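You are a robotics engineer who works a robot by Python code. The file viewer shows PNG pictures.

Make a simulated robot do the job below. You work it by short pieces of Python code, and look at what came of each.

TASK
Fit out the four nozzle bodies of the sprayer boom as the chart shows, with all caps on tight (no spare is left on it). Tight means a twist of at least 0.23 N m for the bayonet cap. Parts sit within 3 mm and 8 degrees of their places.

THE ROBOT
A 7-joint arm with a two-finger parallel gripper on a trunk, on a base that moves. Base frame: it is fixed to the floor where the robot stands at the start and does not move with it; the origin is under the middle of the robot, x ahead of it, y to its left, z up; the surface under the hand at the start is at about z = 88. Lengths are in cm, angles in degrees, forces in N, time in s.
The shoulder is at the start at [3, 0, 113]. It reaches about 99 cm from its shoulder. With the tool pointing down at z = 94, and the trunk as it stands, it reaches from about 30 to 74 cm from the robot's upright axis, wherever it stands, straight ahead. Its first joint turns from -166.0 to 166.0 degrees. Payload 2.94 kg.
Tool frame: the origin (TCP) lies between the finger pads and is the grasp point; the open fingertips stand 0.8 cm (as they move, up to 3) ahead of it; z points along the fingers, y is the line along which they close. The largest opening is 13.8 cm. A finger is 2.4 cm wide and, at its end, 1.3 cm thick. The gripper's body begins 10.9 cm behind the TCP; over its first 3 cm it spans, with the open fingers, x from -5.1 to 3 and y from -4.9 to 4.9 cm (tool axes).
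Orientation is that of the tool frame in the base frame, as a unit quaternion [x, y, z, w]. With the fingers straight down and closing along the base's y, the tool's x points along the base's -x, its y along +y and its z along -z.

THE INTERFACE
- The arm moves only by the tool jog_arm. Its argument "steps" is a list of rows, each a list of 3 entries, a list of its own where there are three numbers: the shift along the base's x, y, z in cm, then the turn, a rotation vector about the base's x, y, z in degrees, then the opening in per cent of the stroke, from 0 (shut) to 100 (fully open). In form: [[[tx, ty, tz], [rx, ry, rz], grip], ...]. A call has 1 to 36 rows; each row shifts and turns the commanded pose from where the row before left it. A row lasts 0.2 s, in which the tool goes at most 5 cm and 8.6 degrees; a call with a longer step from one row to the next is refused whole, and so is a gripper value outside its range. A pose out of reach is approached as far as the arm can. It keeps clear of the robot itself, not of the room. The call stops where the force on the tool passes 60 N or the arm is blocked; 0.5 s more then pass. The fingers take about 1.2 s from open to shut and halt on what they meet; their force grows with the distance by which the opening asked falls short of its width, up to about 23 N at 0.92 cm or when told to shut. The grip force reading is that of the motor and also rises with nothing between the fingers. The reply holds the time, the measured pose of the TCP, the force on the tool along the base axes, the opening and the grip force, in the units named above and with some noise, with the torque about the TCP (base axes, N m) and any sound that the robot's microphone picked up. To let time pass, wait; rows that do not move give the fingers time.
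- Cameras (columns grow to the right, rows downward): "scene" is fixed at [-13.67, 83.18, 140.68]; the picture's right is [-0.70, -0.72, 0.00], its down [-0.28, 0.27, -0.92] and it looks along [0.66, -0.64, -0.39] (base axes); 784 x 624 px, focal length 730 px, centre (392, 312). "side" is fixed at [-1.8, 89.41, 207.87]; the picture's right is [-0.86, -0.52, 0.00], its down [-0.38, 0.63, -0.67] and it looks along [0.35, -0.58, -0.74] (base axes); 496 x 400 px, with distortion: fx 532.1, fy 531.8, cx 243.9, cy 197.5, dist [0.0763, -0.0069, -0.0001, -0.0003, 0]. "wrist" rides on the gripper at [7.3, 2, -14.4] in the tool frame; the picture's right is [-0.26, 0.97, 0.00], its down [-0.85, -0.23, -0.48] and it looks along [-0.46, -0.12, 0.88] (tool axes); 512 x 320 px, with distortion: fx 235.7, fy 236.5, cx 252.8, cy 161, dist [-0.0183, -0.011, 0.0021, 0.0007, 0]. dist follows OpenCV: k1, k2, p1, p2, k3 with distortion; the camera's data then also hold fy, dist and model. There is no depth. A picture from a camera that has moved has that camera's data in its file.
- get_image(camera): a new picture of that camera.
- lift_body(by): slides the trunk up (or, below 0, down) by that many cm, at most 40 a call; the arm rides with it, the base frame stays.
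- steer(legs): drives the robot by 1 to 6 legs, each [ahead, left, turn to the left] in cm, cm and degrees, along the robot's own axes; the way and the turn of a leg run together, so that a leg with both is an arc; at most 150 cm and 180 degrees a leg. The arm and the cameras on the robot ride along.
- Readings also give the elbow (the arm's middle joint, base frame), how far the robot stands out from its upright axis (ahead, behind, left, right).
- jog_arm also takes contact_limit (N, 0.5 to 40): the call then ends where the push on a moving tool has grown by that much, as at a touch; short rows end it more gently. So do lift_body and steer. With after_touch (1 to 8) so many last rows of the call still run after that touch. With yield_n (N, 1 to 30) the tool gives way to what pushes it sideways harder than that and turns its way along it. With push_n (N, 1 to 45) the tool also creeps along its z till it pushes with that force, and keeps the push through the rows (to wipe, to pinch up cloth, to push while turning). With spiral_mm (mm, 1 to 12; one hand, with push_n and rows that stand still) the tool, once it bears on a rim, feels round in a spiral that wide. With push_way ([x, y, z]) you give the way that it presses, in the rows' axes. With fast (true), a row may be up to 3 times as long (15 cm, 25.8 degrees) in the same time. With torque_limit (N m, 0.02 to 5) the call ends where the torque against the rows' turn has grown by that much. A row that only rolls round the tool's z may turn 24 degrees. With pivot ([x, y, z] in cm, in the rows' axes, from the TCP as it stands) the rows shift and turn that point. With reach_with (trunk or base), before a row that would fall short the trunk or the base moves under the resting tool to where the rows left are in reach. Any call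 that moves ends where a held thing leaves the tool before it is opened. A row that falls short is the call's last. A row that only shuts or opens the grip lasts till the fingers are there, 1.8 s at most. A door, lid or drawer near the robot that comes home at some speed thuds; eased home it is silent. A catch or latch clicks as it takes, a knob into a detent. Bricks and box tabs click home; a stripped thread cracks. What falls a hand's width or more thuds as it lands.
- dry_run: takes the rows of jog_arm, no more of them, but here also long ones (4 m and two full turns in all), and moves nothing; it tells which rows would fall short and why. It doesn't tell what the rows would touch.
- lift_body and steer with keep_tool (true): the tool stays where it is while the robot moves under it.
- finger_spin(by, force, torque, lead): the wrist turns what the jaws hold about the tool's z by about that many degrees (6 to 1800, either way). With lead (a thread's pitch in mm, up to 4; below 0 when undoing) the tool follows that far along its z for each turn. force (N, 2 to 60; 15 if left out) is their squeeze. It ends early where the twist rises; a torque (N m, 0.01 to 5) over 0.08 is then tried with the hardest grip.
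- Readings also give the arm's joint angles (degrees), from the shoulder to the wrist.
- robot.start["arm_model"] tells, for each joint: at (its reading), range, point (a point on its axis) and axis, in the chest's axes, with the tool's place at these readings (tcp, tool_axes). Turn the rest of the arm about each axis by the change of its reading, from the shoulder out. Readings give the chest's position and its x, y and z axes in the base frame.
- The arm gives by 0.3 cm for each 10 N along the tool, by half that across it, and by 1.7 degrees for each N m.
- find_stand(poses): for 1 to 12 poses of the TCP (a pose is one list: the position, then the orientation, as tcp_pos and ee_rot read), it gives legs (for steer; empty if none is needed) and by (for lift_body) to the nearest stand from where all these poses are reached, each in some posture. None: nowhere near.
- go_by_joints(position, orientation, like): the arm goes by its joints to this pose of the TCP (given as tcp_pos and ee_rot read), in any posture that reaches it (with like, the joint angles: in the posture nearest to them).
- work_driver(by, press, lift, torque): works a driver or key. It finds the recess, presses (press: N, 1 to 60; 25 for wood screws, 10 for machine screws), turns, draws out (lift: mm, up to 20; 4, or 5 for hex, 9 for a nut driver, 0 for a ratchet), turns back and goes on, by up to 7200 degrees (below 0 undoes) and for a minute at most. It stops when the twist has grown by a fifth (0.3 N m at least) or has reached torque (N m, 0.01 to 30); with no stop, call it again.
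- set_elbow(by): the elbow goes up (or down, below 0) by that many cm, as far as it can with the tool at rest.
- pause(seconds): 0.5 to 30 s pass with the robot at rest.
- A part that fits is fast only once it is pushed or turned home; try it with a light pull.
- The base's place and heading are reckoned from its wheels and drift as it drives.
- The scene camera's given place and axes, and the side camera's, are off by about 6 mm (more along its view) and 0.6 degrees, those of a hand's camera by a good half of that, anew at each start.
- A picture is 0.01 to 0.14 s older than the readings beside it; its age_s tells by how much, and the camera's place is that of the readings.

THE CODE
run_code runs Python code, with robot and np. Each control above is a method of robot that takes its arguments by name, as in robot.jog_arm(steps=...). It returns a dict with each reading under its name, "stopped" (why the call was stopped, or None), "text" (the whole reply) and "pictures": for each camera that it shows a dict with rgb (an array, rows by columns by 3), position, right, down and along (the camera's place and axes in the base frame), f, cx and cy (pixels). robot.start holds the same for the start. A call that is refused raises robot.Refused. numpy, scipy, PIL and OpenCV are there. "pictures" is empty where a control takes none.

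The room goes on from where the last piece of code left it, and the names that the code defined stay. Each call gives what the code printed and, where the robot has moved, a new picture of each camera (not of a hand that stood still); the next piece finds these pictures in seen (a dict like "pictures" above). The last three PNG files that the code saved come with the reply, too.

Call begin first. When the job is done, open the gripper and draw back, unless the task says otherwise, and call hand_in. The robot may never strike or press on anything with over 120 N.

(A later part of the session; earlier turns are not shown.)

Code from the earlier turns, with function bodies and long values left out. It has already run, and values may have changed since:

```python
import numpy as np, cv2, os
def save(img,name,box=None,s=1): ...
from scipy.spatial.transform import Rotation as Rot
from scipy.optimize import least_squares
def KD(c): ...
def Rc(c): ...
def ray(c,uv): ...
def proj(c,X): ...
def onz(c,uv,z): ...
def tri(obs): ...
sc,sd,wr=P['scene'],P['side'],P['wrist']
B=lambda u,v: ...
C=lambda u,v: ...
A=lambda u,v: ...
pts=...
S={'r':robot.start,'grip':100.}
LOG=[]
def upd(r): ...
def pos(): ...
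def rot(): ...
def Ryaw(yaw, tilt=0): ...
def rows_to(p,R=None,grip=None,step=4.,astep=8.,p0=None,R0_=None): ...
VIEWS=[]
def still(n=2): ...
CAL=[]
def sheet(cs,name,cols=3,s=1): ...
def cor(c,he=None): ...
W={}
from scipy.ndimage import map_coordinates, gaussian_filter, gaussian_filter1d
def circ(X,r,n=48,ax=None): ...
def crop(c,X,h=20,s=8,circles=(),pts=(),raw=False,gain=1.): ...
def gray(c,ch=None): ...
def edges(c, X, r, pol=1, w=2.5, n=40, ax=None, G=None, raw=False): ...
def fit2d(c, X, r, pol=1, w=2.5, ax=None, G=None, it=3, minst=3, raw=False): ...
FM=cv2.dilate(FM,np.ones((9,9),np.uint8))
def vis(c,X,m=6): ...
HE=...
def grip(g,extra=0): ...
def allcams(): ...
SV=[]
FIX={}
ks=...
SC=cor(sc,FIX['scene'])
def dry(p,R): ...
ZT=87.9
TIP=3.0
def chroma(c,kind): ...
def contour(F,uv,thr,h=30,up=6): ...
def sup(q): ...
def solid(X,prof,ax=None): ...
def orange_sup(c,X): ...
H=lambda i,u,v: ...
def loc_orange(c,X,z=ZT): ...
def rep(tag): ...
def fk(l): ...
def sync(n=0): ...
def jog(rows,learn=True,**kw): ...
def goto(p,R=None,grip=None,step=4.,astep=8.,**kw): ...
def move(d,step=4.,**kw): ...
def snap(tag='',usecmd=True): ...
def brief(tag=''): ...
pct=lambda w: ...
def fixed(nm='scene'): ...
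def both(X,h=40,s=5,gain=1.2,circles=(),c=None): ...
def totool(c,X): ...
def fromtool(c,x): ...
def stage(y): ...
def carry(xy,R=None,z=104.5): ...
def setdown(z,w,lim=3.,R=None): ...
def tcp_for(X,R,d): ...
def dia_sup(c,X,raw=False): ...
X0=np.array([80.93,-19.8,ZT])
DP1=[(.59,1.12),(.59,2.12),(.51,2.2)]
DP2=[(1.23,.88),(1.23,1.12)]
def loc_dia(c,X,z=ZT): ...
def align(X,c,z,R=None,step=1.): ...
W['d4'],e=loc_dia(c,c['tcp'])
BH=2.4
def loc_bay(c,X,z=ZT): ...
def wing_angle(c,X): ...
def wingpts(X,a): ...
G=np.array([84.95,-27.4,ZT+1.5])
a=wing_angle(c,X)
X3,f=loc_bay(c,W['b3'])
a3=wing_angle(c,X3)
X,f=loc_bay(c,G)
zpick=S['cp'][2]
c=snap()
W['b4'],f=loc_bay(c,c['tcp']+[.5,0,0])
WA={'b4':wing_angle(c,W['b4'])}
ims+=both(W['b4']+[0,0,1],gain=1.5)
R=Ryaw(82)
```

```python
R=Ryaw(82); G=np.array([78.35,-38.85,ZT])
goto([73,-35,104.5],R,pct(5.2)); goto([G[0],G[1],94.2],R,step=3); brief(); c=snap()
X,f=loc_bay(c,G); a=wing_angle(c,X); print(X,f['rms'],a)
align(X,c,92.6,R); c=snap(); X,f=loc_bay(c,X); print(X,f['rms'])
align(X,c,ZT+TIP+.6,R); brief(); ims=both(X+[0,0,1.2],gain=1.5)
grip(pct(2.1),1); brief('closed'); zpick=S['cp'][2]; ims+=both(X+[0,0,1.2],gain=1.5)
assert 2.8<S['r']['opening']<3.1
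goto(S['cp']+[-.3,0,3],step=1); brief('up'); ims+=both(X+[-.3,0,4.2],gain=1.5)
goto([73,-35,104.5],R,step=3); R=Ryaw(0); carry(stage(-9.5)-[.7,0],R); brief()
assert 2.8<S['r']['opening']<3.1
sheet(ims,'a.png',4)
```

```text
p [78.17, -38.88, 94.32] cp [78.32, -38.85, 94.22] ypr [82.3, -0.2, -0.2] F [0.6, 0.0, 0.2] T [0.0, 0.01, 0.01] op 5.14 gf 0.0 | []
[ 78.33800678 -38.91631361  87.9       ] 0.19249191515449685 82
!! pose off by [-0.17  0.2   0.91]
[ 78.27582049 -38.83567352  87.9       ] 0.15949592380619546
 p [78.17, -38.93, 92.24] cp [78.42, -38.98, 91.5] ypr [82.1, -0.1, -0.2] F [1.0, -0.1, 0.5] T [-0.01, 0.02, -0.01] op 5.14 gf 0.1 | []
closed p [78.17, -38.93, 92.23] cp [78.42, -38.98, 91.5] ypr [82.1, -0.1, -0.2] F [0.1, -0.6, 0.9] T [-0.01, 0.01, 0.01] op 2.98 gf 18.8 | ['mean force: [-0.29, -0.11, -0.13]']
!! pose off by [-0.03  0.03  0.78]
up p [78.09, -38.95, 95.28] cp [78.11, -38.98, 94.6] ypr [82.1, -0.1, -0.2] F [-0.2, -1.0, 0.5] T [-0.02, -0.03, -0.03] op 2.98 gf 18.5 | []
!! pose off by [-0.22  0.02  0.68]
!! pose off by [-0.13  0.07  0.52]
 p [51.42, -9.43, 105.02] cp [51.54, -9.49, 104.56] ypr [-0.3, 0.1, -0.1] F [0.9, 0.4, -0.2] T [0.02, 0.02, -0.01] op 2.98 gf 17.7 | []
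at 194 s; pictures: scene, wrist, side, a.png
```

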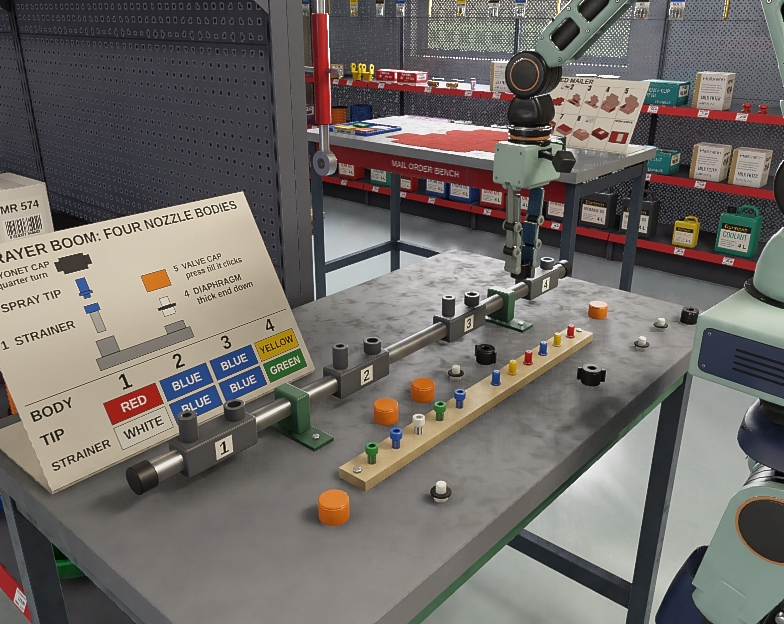

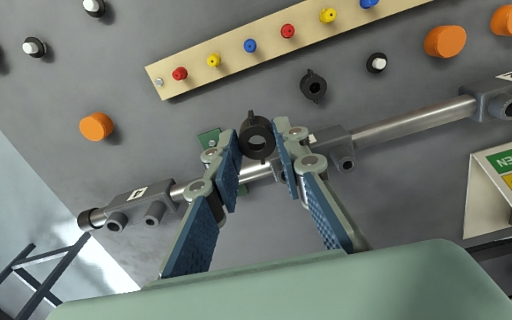

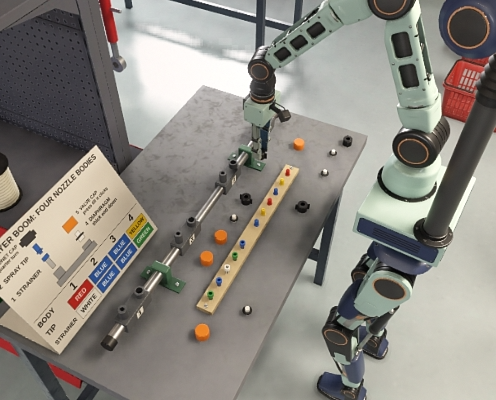

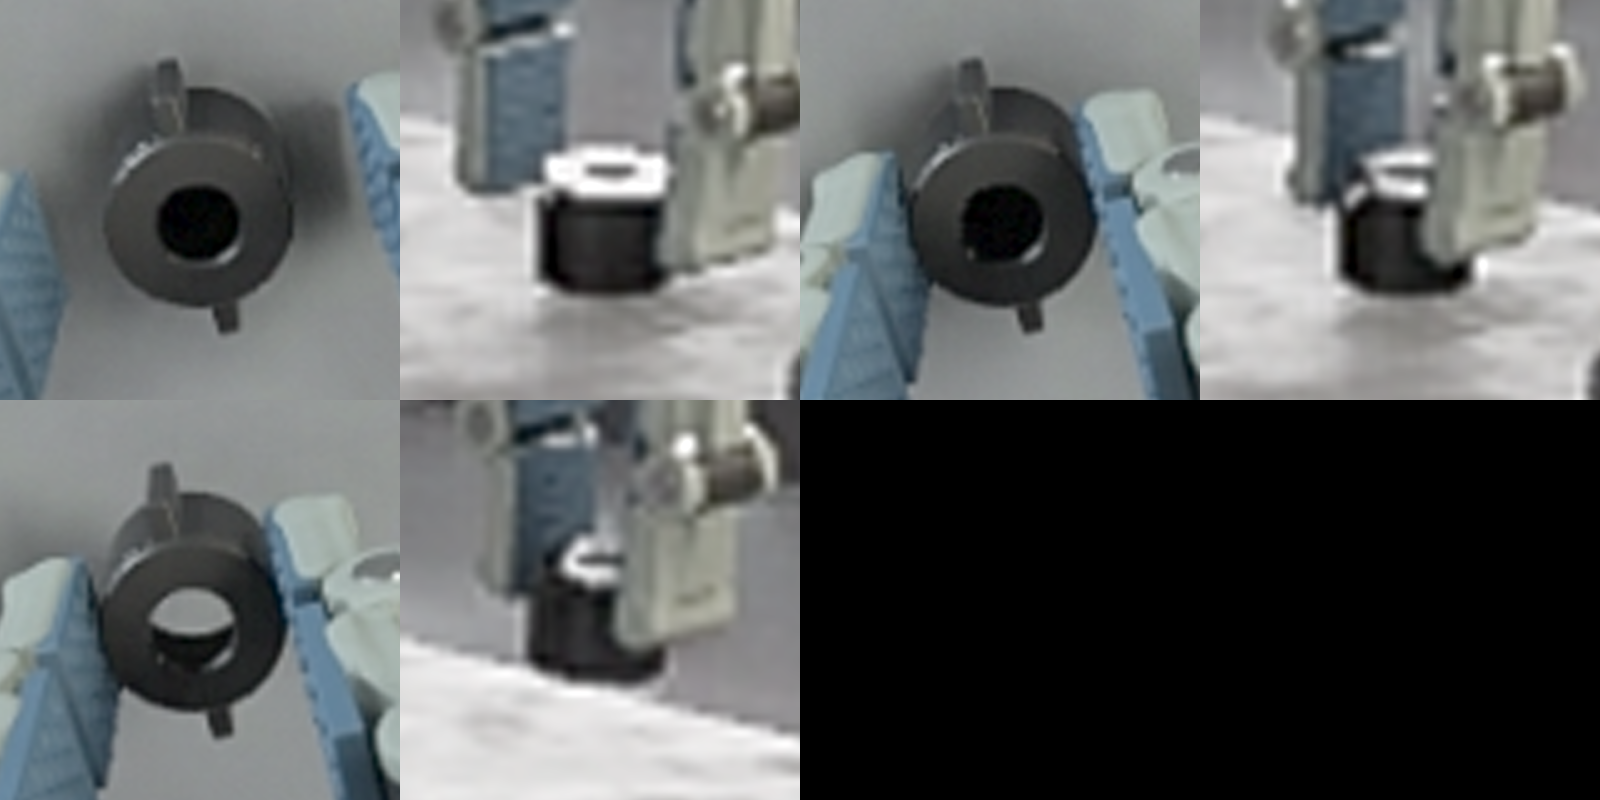

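```python
for l in LOG[-9:-4]: print(l['stopped'],[x for x in l['text'].split('\n') if 'short' in x or 'row' in x],l['joint angles'],l['trunk travel left (down, up)'])
_jog=jog
def jog(rows,learn=True,**kw):
    r=_jog(rows,learn,**kw)
    if np.linalg.norm(pos()-S['cp'])>.45 and np.linalg.norm(r['contact_force'])<3:
        print('!! resync',(pos()-S['cp']).round(2)); S['cp']=pos(); S['n']=1
    return r
sync()
setdown(92.24,4.8); brief()
move([0,0,3],step=1.5); c=snap(); W['b3'],f=loc_bay(c,c['tcp']); WA['b3']=wing_angle(c,W['b3']); print(W['b3'],f['rms'],WA); ims=both(W['b3']+[0,0,1],gain=1.5)
goto([S['cp'][0],S['cp'][1],106]); brief()
sheet(ims,'a.png',2)
```

```text
None [] [-11.6, 14.0, 9.8, 126.8, -13.7, 28.7, 32.0] [-44.0, 1.4]
None [] [28.8, 55.7, 23.5, 56.0, -20.1, 71.6, -90.8] [-44.0, 1.4]
None [] [21.7, 85.0, 20.8, 11.6, -20.6, 83.9, -99.8] [-44.0, 1.4]
None ['out of reach, approached as far as the arm can: row 2 (row 2: the arm is stretched; short by 0.9 cm and 0.0 degrees)'] [21.6, 85.8, 20.7, 11.3, -20.6, 83.5, -99.7] [-44.0, 1.4]
None [] [22.2, 85.3, 20.8, 14.3, -20.8, 81.1, -99.3] [-44.0, 1.4]
down p [51.42, -9.48, 92.29] cp [51.32, -9.44, 92.29] ypr [-0.3, 0.2, -0.1] F [0.2, 0.3, 0.5] T [-0.01, -0.01, -0.02] op 2.98 gf 18.9 | ['stopped in row 8: the force on the tool changed by as much as was asked; the commanded pose now lies on the ro']
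 p [51.42, -9.48, 92.29] cp [51.32, -9.44, 92.29] ypr [-0.3, 0.3, -0.0] F [0.5, -0.3, -0.7] T [0.04, -0.02, 0.03] op 4.79 gf 0.1 | ['mean force: [-0.12, 0.22, 0.48]']
[51.43412642 -9.40944736 87.9       ] 0.19152519507560056 {'b4': 2, 'b3': 0}
 p [51.37, -9.33, 105.86] cp [51.38, -9.4, 105.96] ypr [-0.2, 0.2, -0.1] F [0.1, -0.4, -0.7] T [-0.01, 0.06, 0.03] op 4.79 gf 0.0 | []
at 200 s; pictures: scene, wrist, side, a.png
```

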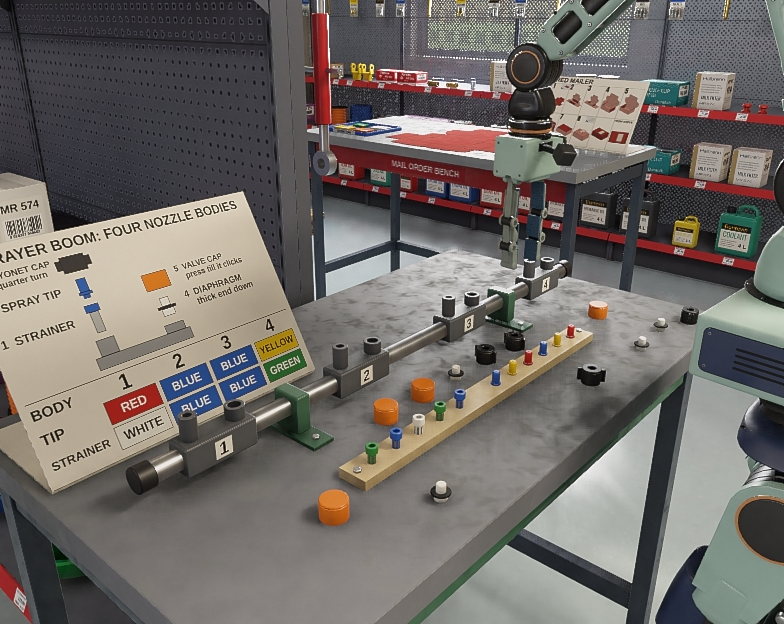

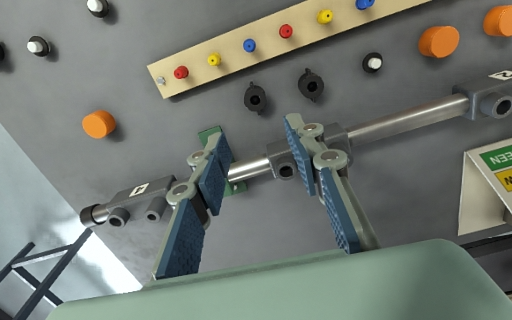

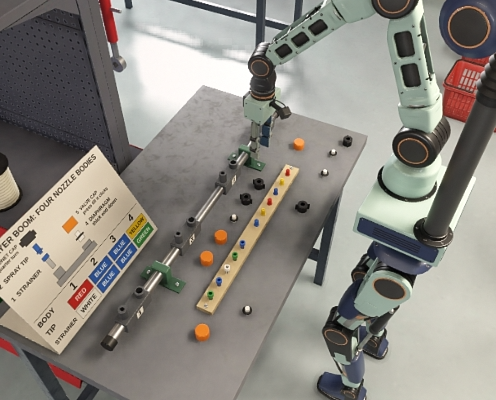

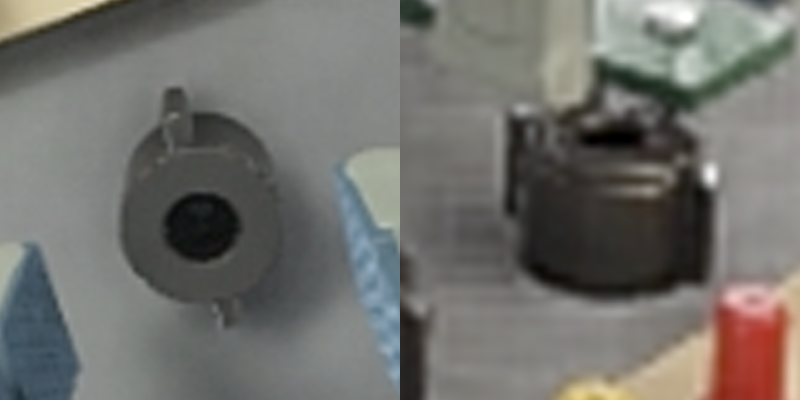

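```python
goto([48,-9.4,108]); r=upd(robot.steer(legs=[[0,21,0]])); sync(); brief(); print(r['robot x, y, heading'],r['chest position'],r['stopped'])
CAL2=[]
for p,y,t in [([46,15,105],0,0),([46,20,101],0,0),([45,20,101],45,0),([45,18,101.5],90,0),([44,18,101],135,0),([44,16,101.5],175,0),([46,18,104],100,0),([46,15,101],20,0),([45,17,101.5],-45,0),([45,19,101],-90,0),([44,17,101.5],-135,0),([48,18,103],-60,0),([57,20,102],0,0),([57,21,102],90,0),([57,19,102],-90,0),([54,18,106],0,0)]:
    goto(p,Ryaw(y,t),100); still(); CAL2.append(snap('cal2')); print(np.round(pos()-S['cp'],2),end=' ')
sheet(CAL2,'a.png',4,.75)
```

```text
p [48.07, 11.23, 107.98] cp [48.07, 11.23, 107.98] ypr [0.0, 0.2, 0.0] F [-0.4, -0.1, -0.9] T [-0.01, -0.02, 0.01] op 4.79 gf 0.1 | []
[7.91, 5.58, 0.2] [7.96, 5.6, 122.02] None
[ 0.06 -0.09  0.03] [-0.08  0.05  0.03] [-0.12 -0.01  0.02] [ 0.01  0.18 -0.07] [-0.1   0.01  0.08] [-0.04  0.14 -0.04] [-0.04  0.07  0.03] [-0.06  0.01 -0.02] [-0.02 -0.03  0.01] [-0.01 -0.03 -0.06] [ 0.04 -0.01  0.1 ] [0.07 0.08 0.04] [-0.06  0.03  0.  ] [-0.08 -0.05 -0.01] [-0.1  -0.11  0.1 ] [ 0.   -0.11  0.04]
at 245 s; pictures: scene, wrist, side, a.png
```

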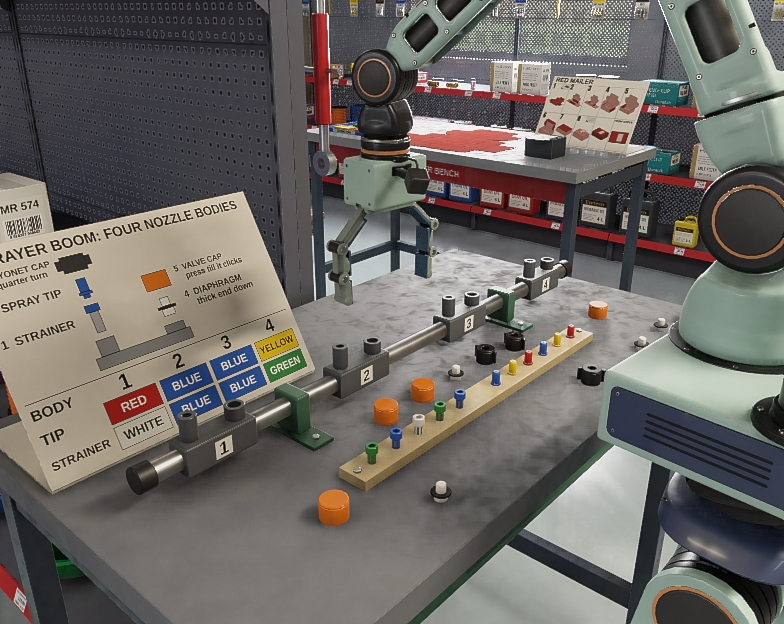

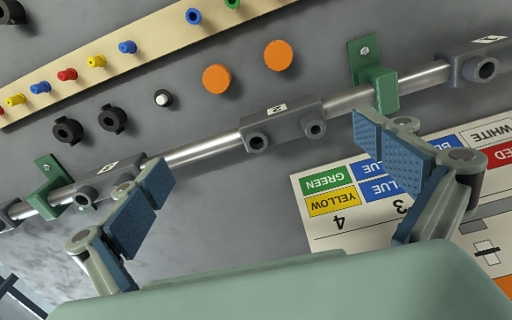

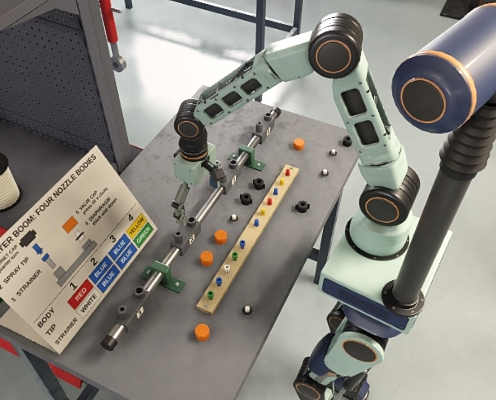

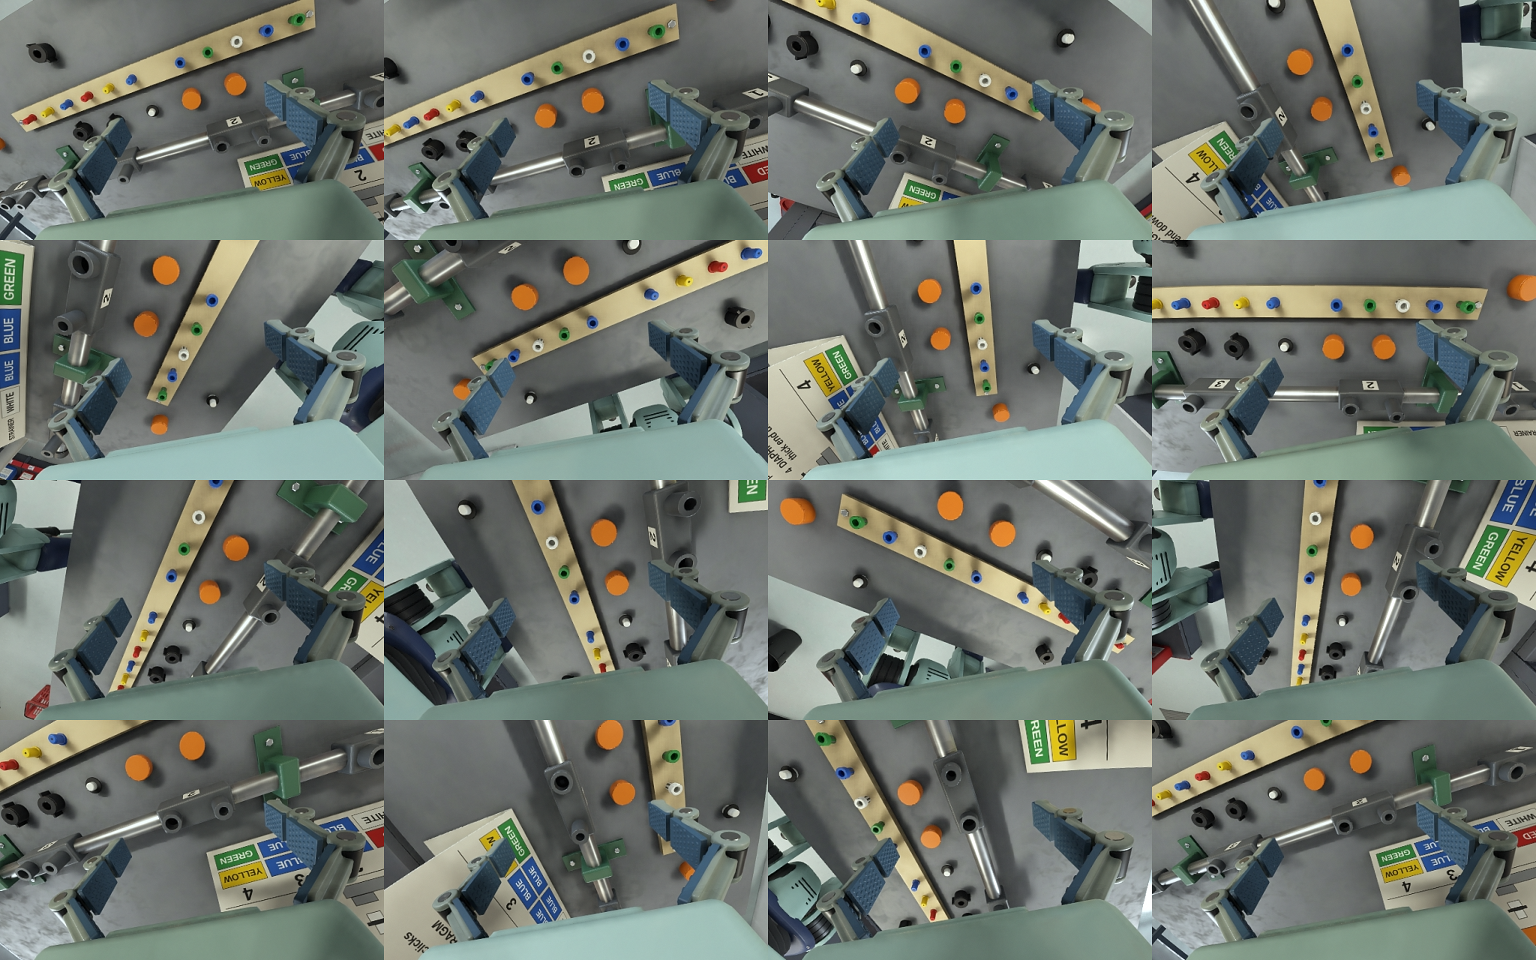

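```python
rad={'s':.415,'n':.523,'v':.77,'b':.64}
names=['sB1','sB2','sG1','sG2','n1','v1','n2','v2','n3','v3','n4','v4','b1']
W['n1']=np.array([55.35,48.68,97.15]);W['v1']=np.array([55.8,42.1,95.9]);W['n2']=np.array([57.14,23.75,97.15]);W['v2']=np.array([57.6,17.18,95.9])
W['n3']=np.array([59.0,-1.15,97.15]);W['v3']=np.array([59.48,-7.75,95.9]);W['n4']=np.array([60.85,-26.1,97.15]);W['v4']=np.array([61.35,-32.7,95.9])
ALL=CAL+CAL2+SV[:6]+SV[6:7]+SV[8:10]; sig=[1.4]*len(CAL)+[1.]*len(CAL2)+[1.4]*9
PV=np.zeros((len(ALL),6))
def vcor(c,he,pv):
    d=cor(c,he); R=Rot.from_rotvec(pv[:3],degrees=True)
    d['position']=d['position']+pv[3:]; d['right'],d['down'],d['along']=(R.as_matrix()@Rc(d)).T
    return d
from scipy.sparse import lil_matrix
for rep in range(3):
    obs=[]
    for i,c in enumerate(ALL):
        cc=vcor(c,HE,PV[i]); G=gray(c,[0.1,.45,.45])
        for k in names:
            if vis(c,W[k],10) and np.linalg.norm(W[k]-c['position'])<38:
                f=fit2d(cc,W[k],rad[k[0]],1,3 if rep==0 else 2,G=G,raw=True)
                if f and f['rms']<.33 and f['n']>=33 and abs(f['r']-rad[k[0]])<.06: obs.append((i,k,f['uv'],f))
    nn_=len(names)
    def res(x):
        pv=x[6+3*nn_:].reshape(-1,6); out=[]
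        cs=[vcor(c,x[:6],pv[i]) for i,c in enumerate(ALL)]
        out=[(proj(cs[i],x[6+3*names.index(k):9+3*names.index(k)])-uv)/.22 for i,k,uv,_ in obs]
        return np.concatenate(out+[x[:3]/.4,x[3:6]/.4,(pv/np.array([.07,.07,.07,.05,.05,.05])/np.array(sig)[:,None]).ravel(),np.concatenate([(x[6+3*j:9+3*j]-W[k])/3 for j,k in enumerate(names)])])
    N=6+3*nn_+6*len(ALL); M=2*len(obs)+6+6*len(ALL)+3*nn_; sp=lil_matrix((M,N))
    for j,(i,k,_,_) in enumerate(obs):
        sp[2*j:2*j+2,:6]=1; a=6+3*names.index(k); sp[2*j:2*j+2,a:a+3]=1; a=6+3*nn_+6*i; sp[2*j:2*j+2,a:a+6]=1
    b=2*len(obs)
    for j in range(6): sp[b+j,j]=1
    for j in range(6*len(ALL)): sp[b+6+j,6+3*nn_+j]=1
    for j in range(3*nn_): sp[b+6+6*len(ALL)+j,6+j]=1
    s=least_squares(res,np.concatenate([HE]+[W[k] for k in names]+[PV.ravel()]),jac_sparsity=sp,loss='soft_l1',max_nfev=25,tr_options={'atol':1e-10,'btol':1e-10})
    HE=s.x[:6].copy(); PV=s.x[6+3*nn_:].reshape(-1,6).copy()
    for j,k in enumerate(names): W[k]=s.x[6+3*j:9+3*j].copy()
    print(HE.round(3),np.std(s.fun[:b])*.22,len(obs),PV.std(0).round(3))
J=s.jac.toarray(); sd_=np.sqrt(np.diag(np.linalg.inv(J.T@J))); print(sd_[:6].round(3))
for j,k in enumerate(names): print(k,W[k].round(2),sd_[6+3*j:9+3*j].round(2),sum(o[1]==k for o in obs),np.round(np.median([o[3]['r'] for o in obs if o[1]==k]),3))
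hv=[v for v in VIEWS if abs(v['op']-3.38)<.03][:2]
for c in hv:
    X,e=loc_orange(c,c['tcp'],z=c['tcp'][2]-3.5); print(totool(c,X),e)
```

```text
[ 0.004 -0.153 -0.262 -0.225  0.275 -0.276] 0.06465370648556894 176 [0.042 0.028 0.035 0.038 0.055 0.04 ]
[ 0.012 -0.156 -0.243 -0.225  0.278 -0.273] 0.06565322060124439 165 [0.043 0.028 0.035 0.036 0.054 0.037]
[ 0.012 -0.156 -0.244 -0.225  0.277 -0.271] 0.06505424739299327 166 [0.042 0.028 0.035 0.036 0.054 0.037]
[0.051 0.051 0.062 0.024 0.096 0.176]
sB1 [42.35 27.27 91.62] [0.02 0.03 0.2 ] 23 0.421
sB2 [43.37 13.8  91.61] [0.02 0.02 0.2 ] 27 0.425
sG1 [42.02 31.76 91.62] [0.03 0.03 0.2 ] 19 0.428
sG2 [43.03 18.29 91.61] [0.02 0.02 0.2 ] 29 0.421
n1 [55.37 48.64 97.05] [0.12 0.1  0.3 ] 2 0.533
v1 [55.76 41.98 95.88] [0.05 0.06 0.2 ] 4 0.821
n2 [57.16 23.67 97.24] [0.03 0.02 0.2 ] 22 0.527
v2 [57.67 17.09 95.82] [0.03 0.02 0.2 ] 19 0.819
n3 [59.04 -1.24 97.27] [0.04 0.05 0.2 ] 10 0.533
numpy/_core/fromnumeric.py:3860: RuntimeWarning: Mean of empty slice.
  return _methods._mean(a, axis=axis, dtype=dtype,
numpy/_core/_methods.py:144: RuntimeWarning: invalid value encountered in scalar divide
  ret = ret.dtype.type(ret / rcount)
v3 [59.58 -7.84 95.78] [3. 3. 3.] 0 nan
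n4 [ 60.96 -26.16  97.23] [0.05 0.05 0.22] 5 0.531
v4 [ 61.46 -32.75  95.83] [2.11 0.17 2.13] 1 0.83
b1 [35.89 -8.18 90.32] [0.04 0.08 0.21] 5 0.652
[ 0.02972186 -0.03629064  3.50009777] 0.2735478920288313
[ 0.03497392 -0.03282211  3.50011334] 0.3885331243297654
at 245 s; pictures: none, as the robot has not moved
```

```python
CC=[vcor(c,HE,PV[i]) for i,c in enumerate(ALL)]
def col_sup(cc,X,kind,h=24):
    F=chroma(cc,kind); uv=proj(cc,X); u,v=int(round(uv[0])),int(round(uv[1]))
    if not(14<u<497 and 14<v<305): return None
    pa=F[max(v-14,0):v+15,max(u-14,0):u+15]; mx=np.percentile(F[v-5:v+6,u-5:u+6],70); bg=np.percentile(pa,25)
    k=contour(F,uv,(mx+bg)/2,h=h); return None if k is None else sup(k)+.08
def okv(i,X,m=22):
    uv=proj(CC[i],X)
    if not(m<uv[0]<511-m and m<uv[1]<319-m): return False
    return not FM[int(uv[1])-14:int(uv[1])+14,int(uv[0])-14:int(uv[0])+14].any() and np.linalg.norm(np.array(X)-CC[i]['position'])<34
i2=range(len(CAL),len(CAL)+len(CAL2))
for k in ['o3','o4']:
    X=W[k]+[0,0,1.2]; oo=[(CC[i],col_sup(CC[i],X,'orange',40)) for i in i2 if okv(i,X)]
    s=least_squares(lambda x:np.concatenate([sup(proj(c,solid(x[:3],[(x[3],0),(x[3],x[4]-.12),(x[3]-.12,x[4])])))-h for c,h in oo]),[X[0],X[1],87.9,1.69,2.3],loss='soft_l1',f_scale=.2); print(k,len(oo),s.x.round(2),np.std(s.fun))
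for k,kind in [('tB1','blue'),('tR1','red'),('tB2','blue'),('tR2','red')]:
    X=W[k]-[0,0,.8]; oo=[(CC[i],col_sup(CC[i],X,kind,20)) for i in range(len(ALL)) if okv(i,X,16)]; oo=[o for o in oo if o[1] is not None]
    s=least_squares(lambda x:np.concatenate([sup(proj(c,solid([x[0],x[1],0],[(x[2],x[3]),(x[2],x[3]+.2),(x[4],x[5]-.15),(x[4]-.12,x[5])])))-h for c,h in oo]),[X[0],X[1],.7,89.2,.55,91.1],loss='soft_l1',f_scale=.2); print(k,len(oo),s.x.round(2),np.std(s.fun)); W[k]=np.array([s.x[0],s.x[1],s.x[5]])
for k,kind in [('sB1','blue'),('sB2','blue')]:
    X=W[k]-[0,0,.4]; oo=[(CC[i],col_sup(CC[i],X,kind,20)) for i in range(len(ALL)) if okv(i,X,16)]; oo=[o for o in oo if o[1] is not None]
    s=least_squares(lambda x:np.concatenate([sup(proj(c,solid([x[0],x[1],0],[(x[2],x[3]),(x[4],x[6]),(x[4],x[5]-.08),(x[4]-.08,x[5])])))-h for c,h in oo]),[X[0],X[1],.45,89.2,.75,91.6,90.6],loss='soft_l1',f_scale=.2); print(k,len(oo),s.x.round(2),np.std(s.fun))
W['sW']=(W['sB1']+W['sG2'])/2
# scene camera from precise points
sc3=robot.get_image(camera='scene')['pictures']['scene']
ks=['n1','v1','n2','v2','n3','v3','n4','v4','sG1','sB1','sW','sG2','sB2','tB1','tR1','tB2','tR2','b1']
W['n1'][2]=97.24;W['v1'][2]=95.83;W['v3']=np.array([59.55,-7.83,95.83])
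P3=[W[k] for k in ks]+[np.array([84.99,-27.5,90.32]),np.array([78.3,-38.87,90.32])]; P2=[pts[k][0] for k in ks]+[pts['b4'][0],pts['b3'][0]]
s=least_squares(lambda x:(proj(cor(sc,x),np.array(P3))-P2).ravel(),FIX['scene'],loss='soft_l1',f_scale=.5); FIX['scene']=s.x; print(s.x.round(2),s.fun.round(1)); SC=cor(sc,s.x)
ims=[crop(SC,W['sB1']-[0,0,1.2],h=20,s=10,raw=True,gain=1.3,circles=[(W['sB1'],.75),(W['sB1']-[0,0,1],.75),(W['sB1']-[0,0,2.4],.45)]),
crop(SC,W['tB1']-[0,0,1],h=20,s=10,raw=True,gain=1.3,circles=[(W['tB1'],.55),(W['tB1']-[0,0,2],.7)]),
crop(SC,W['n1']-[0,0,1.5],h=20,s=10,raw=True,gain=1.5,circles=[(W['n1'],.53),(W['n1'],1.05),(W['n1']-[0,0,3],1.05)]),
crop(SC,W['v1']-[0,0,1],h=20,s=10,raw=True,gain=1.5,circles=[(W['v1'],.82),(W['v1'],1.3),(W['v1']-[0,0,1.6],1.3)])]
c=CC[len(CAL)+12]
ims+=[crop(c,W['n2'],h=25,s=8,raw=True,gain=1.6,circles=[(W['n2'],.53),(W['n2'],1.05)]),crop(c,W['v2'],h=25,s=8,raw=True,gain=1.6,circles=[(W['v2'],.82),(W['v2'],1.3)])]
c=CC[len(CAL)+13]
ims+=[crop(c,W['n2'],h=25,s=8,raw=True,gain=1.6),crop(c,W['v2'],h=25,s=8,raw=True,gain=1.6)]
sheet(ims,'a.png',4)
```

```text
o3 15 [50.42 13.76 89.03  1.46  1.5 ] 3.5670829921218496
o4 16 [49.77 21.92 89.09  1.46  1.39] 1.3086177059018436
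tB1 20 [44.06  4.83  0.71 89.29  0.58 91.39] 0.17296347473794893
tR1 5 [44.72 -4.12  0.69 89.34  0.58 91.41] 0.23533239707737932
Traceback (most recent call last):
  File "code35", line 18, in <module>
    s=least_squares(lambda x:np.concatenate([sup(proj(c,solid([x[0],x[1],0],[(x[2],x[3]),(x[2],x[3]+.2),(x[4],x[5]-.15),(x[4]-.12,x[5])])))-h for c,h in oo]),[X[0],X[1],.7,89.2,.55,91.1],loss='soft_l1',f_scale=.2); print(k,len(oo),s.x.round(2),np.std(s.fun)); W[k]=np.array([s.x[0],s.x[1],s.x[5]])
  File "code35", line 18, in <lambda>
    s=least_squares(lambda x:np.concatenate([sup(proj(c,solid([x[0],x[1],0],[(x[2],x[3]),(x[2],x[3]+.2),(x[4],x[5]-.15),(x[4]-.12,x[5])])))-h for c,h in oo]),[X[0],X[1],.7,89.2,.55,91.1],loss='soft_l1',f_scale=.2); print(k,len(oo),s.x.round(2),np.std(s.fun)); W[k]=np.array([s.x[0],s.x[1],s.x[5]])
                             ~~~~~~~~~~~~~~^^^^^^^^^^^^^^^^^^^^^^^^^^^^^^^^^^^^^^^^^^^^^^^^^^^^^^^^^^^^^^^^^^^^^^^^^^^^^^^^^^^^^^^^^^^^^^^^^^^^^^^^^^^^^^^^^^
ValueError: need at least one array to concatenate
at 245 s; pictures: none, as the robot has not moved
```

```python
def col_sup(cc,X,kind,h=24):
    F=chroma(cc,kind); uv=proj(cc,X); u,v=int(round(uv[0])),int(round(uv[1]))
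    if not(14<u<497 and 14<v<305): return None
    pa=F[max(v-h,0):v+h+1,max(u-h,0):u+h+1]; mx=np.percentile(F[v-5:v+6,u-5:u+6],70); bg=np.percentile(pa,25)
    k=contour(F,uv,(mx+bg)/2,h=h); return None if k is None else sup(k)+.08
for k in ['o3','o4']:
    X=W[k]+[0,0,1.2]; oo=[(CC[i],col_sup(CC[i],X,'orange',36)) for i in i2 if okv(i,X)]
    s=least_squares(lambda x:np.concatenate([sup(proj(c,solid(x[:3],[(x[3],0),(x[3],x[4]-.12),(x[3]-.12,x[4])])))-h for c,h in oo]),[X[0],X[1],87.9,1.69,2.3],loss='soft_l1',f_scale=.2); print(k,len(oo),s.x.round(2),np.std(s.fun))
for k,kind in [('tB2','blue'),('tR2','red')]:
    X=W[k]-[0,0,.8]; oo=[(CC[i],col_sup(CC[i],X,kind,14)) for i in range(len(ALL)) if okv(i,X,16)]; oo=[o for o in oo if o[1] is not None]
    print(k,len(oo))
for j,k in enumerate(['tB1','tY1','tR1','tB2','tY2','tR2']):
    W[k]=np.array([44.06+.335*j,4.83-4.48*j,91.4])
for k,kind in [('sB1','blue'),('sB2','blue')]:
    X=W[k]-[0,0,.4]; oo=[(CC[i],col_sup(CC[i],X,kind,16)) for i in range(len(ALL)) if okv(i,X,16)]; oo=[o for o in oo if o[1] is not None]
    s=least_squares(lambda x:np.concatenate([sup(proj(c,solid([x[0],x[1],0],[(x[2],x[3]),(x[4],x[6]),(x[4],x[5]-.08),(x[4]-.08,x[5])])))-h for c,h in oo]),[X[0],X[1],.45,89.2,.75,91.6,90.6],loss='soft_l1',f_scale=.2); print(k,len(oo),s.x.round(2),np.std(s.fun))
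W['sW']=(W['sB1']+W['sG2'])/2
ks=['n1','v1','n2','v2','n3','v3','n4','v4','sG1','sB1','sW','sG2','sB2','tB1','tR1','tB2','tR2','b1']
W['n1'][2]=97.24;W['v1'][2]=95.83;W['v3']=np.array([59.55,-7.83,95.83])
P3=[W[k] for k in ks]+[np.array([84.99,-27.5,90.32]),np.array([78.3,-38.87,90.32])]; P2=[pts[k][0] for k in ks]+[pts['b4'][0],pts['b3'][0]]
s=least_squares(lambda x:(proj(cor(sc,x),np.array(P3))-P2).ravel(),FIX['scene'],loss='soft_l1',f_scale=.5); FIX['scene']=s.x; print(s.x.round(2),s.fun.round(1)); SC=cor(sc,s.x)
ims=[crop(SC,W['sB1']-[0,0,1.2],h=20,s=10,raw=True,gain=1.3,circles=[(W['sB1'],.75),(W['sB1']-[0,0,1],.75),(W['sB1']-[0,0,2.4],.45)]),
crop(SC,W['tB1']-[0,0,1],h=20,s=10,raw=True,gain=1.3,circles=[(W['tB1'],.55),(W['tB1']-[0,0,2],.7)]),
crop(SC,W['n1']-[0,0,1.5],h=20,s=10,raw=True,gain=1.5,circles=[(W['n1'],.53),(W['n1'],1.05),(W['n1']-[0,0,3],1.05)]),
crop(SC,W['v1']-[0,0,1],h=20,s=10,raw=True,gain=1.5,circles=[(W['v1'],.82),(W['v1'],1.3),(W['v1']-[0,0,1.6],1.3)])]
c=CC[len(CAL)+12]
ims+=[crop(c,W['n2'],h=25,s=8,raw=True,gain=1.6,circles=[(W['n2'],.53),(W['n2'],1.05)]),crop(c,W['v2'],h=25,s=8,raw=True,gain=1.6,circles=[(W['v2'],.82),(W['v2'],1.3)])]
c=CC[len(CAL)+13]
ims+=[crop(c,W['n2'],h=25,s=8,raw=True,gain=1.6),crop(c,W['v2'],h=25,s=8,raw=True,gain=1.6)]
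sheet(ims,'a.png',4)
```

```text
o3 15 [50.44 13.77 88.26  1.69  2.15] 0.2580714768966685
o4 16 [49.79 21.91 88.2   1.69  2.2 ] 0.24616859805386287
tB2 0
tR2 2
sB1 16 [42.37 27.26  0.49 89.48  0.8  91.72 90.99] 0.23518839683424952
sB2 25 [43.38 13.81  0.57 89.83  0.81 91.7  91.12] 0.1238013481738943
[ 0.18  0.01  0.02  0.51  0.07 -0.45] [-0.4 -0.3  0.5 -0.3  0.2  0.1 -0.   0.1  0.3 -0.1  0.2  0.5 -0.1 -0.1
  0.1  0.3 -0.   0.2 -0.1  0.2 -0.1  0.4 -0.2  0.3  0.1  0.5  0.  -0.4
  0.1 -0.4 -0.  -0.4  0.2 -0.2 -0.7 -0.4  0.   0.  -0.7  0. ]
at 245 s; pictures: a.png
```

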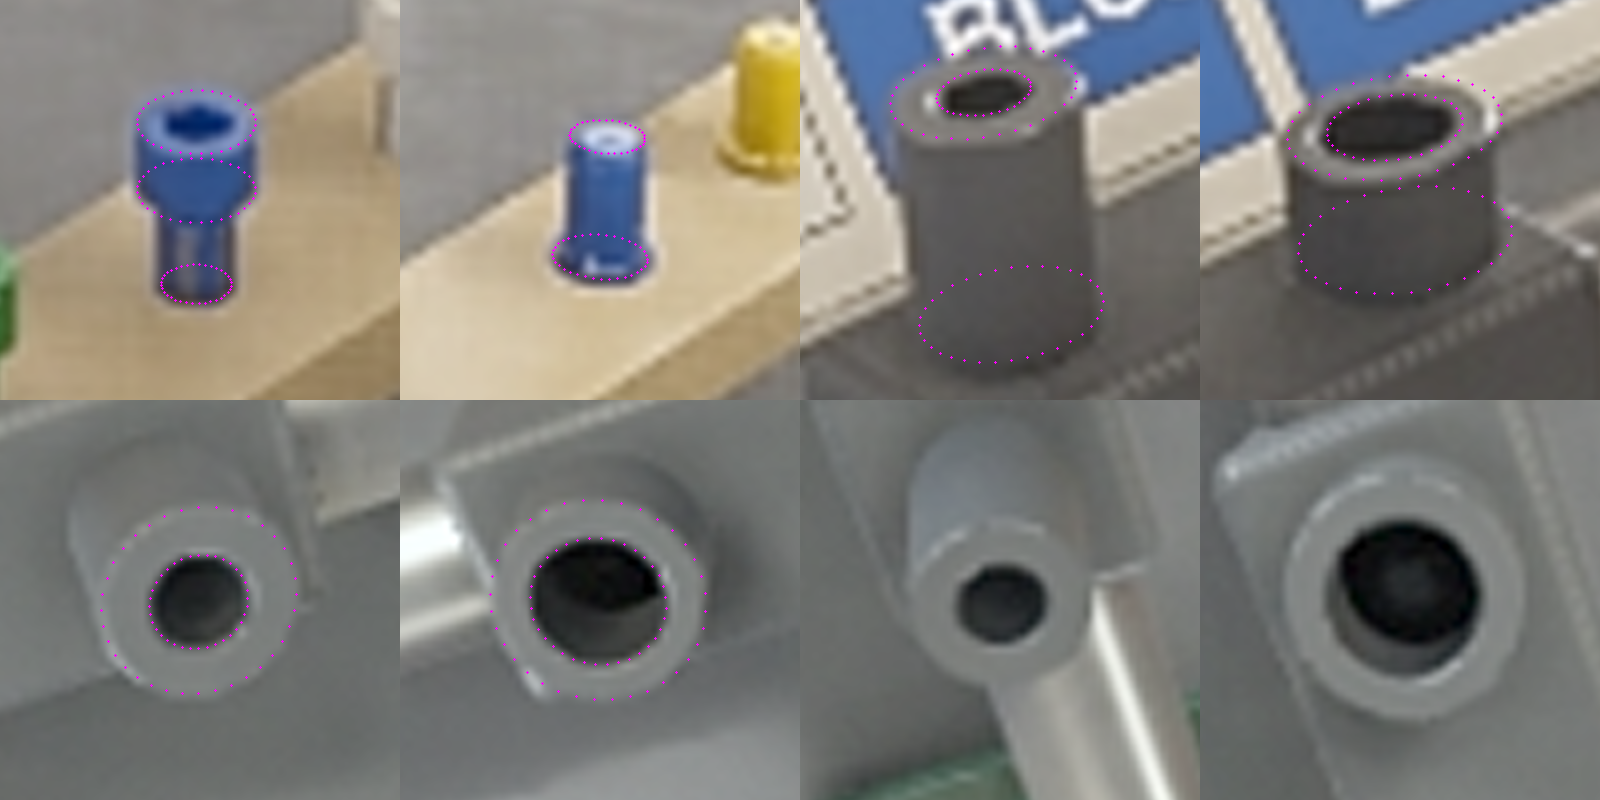

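```python
ZS=91.62; ZN=97.24; ZV=95.83
def loc_hole(c,X,r,w=3.,ch=[0.1,.45,.45]):
    G=gray(c,ch); f=fit2d(c,X,r,1,w,G=G)
    if f is None: return None,None
    f=fit2d(c,f['X'],r,1,1.6,G=G)
    return (None,None) if f is None else (f['X'],f)
def fs(f): return 'r=%.3f rms=%.2f n=%d'%(f['r'],f['rms'],f['n'])
R=Ryaw(0)
def pick_strainer(k,z=93.76,w=.95):
    X=W[k].copy(); X[2]=ZS
    goto([X[0],X[1],max(S['cp'][2],104.5)],R,pct(3.0)); goto([X[0],X[1],95.6],R,step=3); c=snap()
    X,f=loc_hole(c,X,.42); print(X.round(2),fs(f))
    align(X,c,z+.3,R); c=snap(); X,f=loc_hole(c,X,.42); print(X.round(2),fs(f),'err',(X-c['tcp'])[:2].round(3))
    align(X,c,z,R); c=snap(); X,f=loc_hole(c,X,.42); print(X.round(2),fs(f),'err',(X-c['tcp'])[:2].round(3))
    ims=both(X-[0,0,1],h=25,s=8,c=c)
    grip(pct(w),1); brief('closed'); c=snap(); ims+=both(X-[0,0,1],h=25,s=8,c=c)
    H['zpick']=c['tcp'][2]; H['top']=c['tcp'][2]-ZS
    r=jog([[[0,0,.3],[0,0,0],S['grip']]]*6,contact_limit=8); brief('up')
    if not r['stopped']: move([0,0,2],step=1)
    c=snap(); ims+=both(c['tcp']-[0,0,H['top']+1.5],h=25,s=8,c=c)
    return ims
H={}
ims=pick_strainer('sW'); print(H)
sheet(ims,'a.png',4)
```

```text
[42.72 22.73 91.62] r=0.425 rms=0.23 n=40
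[42.67 22.66 91.62] r=0.427 rms=0.21 n=36 err [-0.099 -0.121]
[42.68 22.74 91.62] r=0.427 rms=0.22 n=39 err [0.06  0.047]
closed p [42.53, 22.74, 93.77] cp [42.7, 22.65, 93.76] ypr [-0.1, 0.0, 0.1] F [-0.9, 0.2, 0.0] T [0.0, -0.03, -0.03] op 1.62 gf 13.4 | ['mean force: [-0.14, -0.04, 0.22]']
up p [42.59, 22.51, 95.61] cp [42.7, 22.65, 95.56] ypr [-0.1, -0.1, 0.1] F [0.3, -0.2, -0.1] T [-0.02, 0.01, 0.0] op 1.62 gf 13.5 | []
{'zpick': np.float64(93.74603480865694), 'top': np.float64(2.1260348086569394)}
Traceback (most recent call last):
  File "code37", line 25, in <module>
    sheet(ims,'a.png',4)
    ~~~~~^^^^^^^^^^^^^^^
  File "code5", line 10, in sheet
    save(np.vstack([np.hstack(ims[i:i+cols]) for i in range(0,len(ims),cols)]),name,None,s)
                    ~~~~~~~~~^^^^^^^^^^^^^^^
ValueError: all the input array dimensions except for the concatenation axis must match exactly, but along dimension 0, the array at index 0 has size 400 and the array at index 1 has size 384
at 252 s; pictures: scene, wrist, side
```

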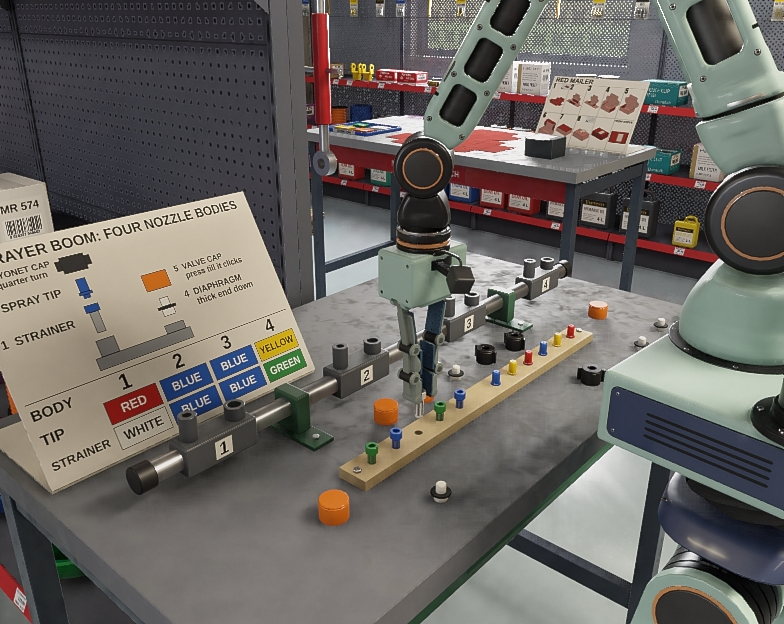

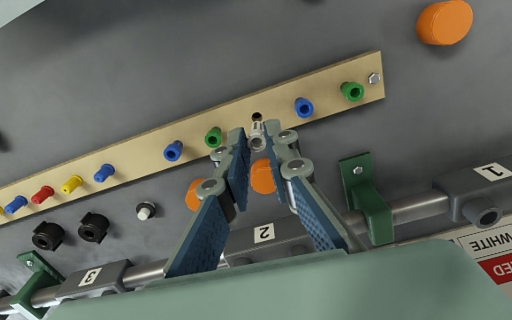

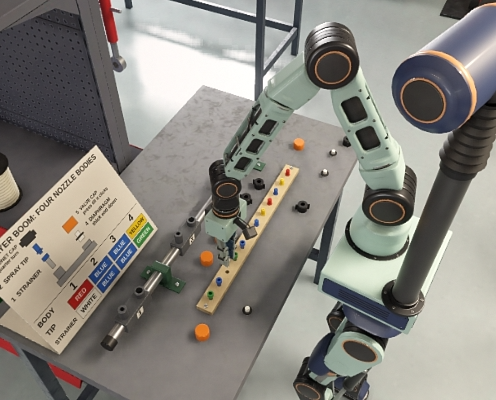

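```python
def sheet(cs,name,cols=3,s=1):
    ims=[c['rgb'] if isinstance(c,dict) else c for c in cs]
    hh,ww=ims[0].shape[:2]; ims=[cv2.resize(np.ascontiguousarray(i),(ww,hh)) if i.shape[:2]!=(hh,ww) else i for i in ims]
    while len(ims)%cols: ims.append(np.zeros_like(ims[0]))
    save(np.vstack([np.hstack(ims[i:i+cols]) for i in range(0,len(ims),cols)]),name,None,s)
c=VIEWS[-1]; X,f=loc_hole(c,c['tcp']-[0,0,H['top']],.42); print(totool(c,X).round(3),fs(f))
carry(W['n1'][:2],R,z=107); goto([W['n1'][0],W['n1'][1],105.2],R,step=1); brief(); c=snap()
Xp,f=loc_hole(c,c['tcp']-[0,0,H['top']],.42); print('part',totool(c,Xp).round(3),fs(f))
Xn,f=loc_hole(c,W['n1'],.53); print('neck',Xn.round(3),fs(f),(Xn-Xp).round(3))
Xv,f=loc_hole(c,W['v1'],.82); print('valve',Xv.round(3),fs(f))
ims+=both(Xp-[0,0,3],h=32,s=6,c=c,gain=1.4,circles=[(Xp,.42),(Xp,.8),(Xp-[0,0,3.2],.48),(Xn,.53)])
sheet(ims,'a.png',4)
save(crop(c,Xp-[0,0,2.5],h=32,s=14,gain=1.4,circles=[(Xp,.42),(Xp,.8),(Xp-[0,0,3.2],.48),(Xn,.53)]),'b.png')
```

```text
[-0.083 -0.046  2.126] r=0.436 rms=0.28 n=39
 p [55.33, 48.6, 105.11] cp [55.37, 48.64, 105.19] ypr [-0.1, 0.0, 0.1] F [0.1, -1.0, -0.5] T [0.02, 0.01, -0.01] op 1.62 gf 13.9 | []
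part [-0.09  -0.027  2.126] r=0.428 rms=0.24 n=31
neck [55.193 48.573 97.24 ] r=0.529 rms=0.25 n=37 [-0.235 -0.043 -5.785]
valve [55.722 41.975 95.83 ] r=0.832 rms=0.18 n=40
at 256 s; pictures: scene, wrist, side, a.png, b.png
```

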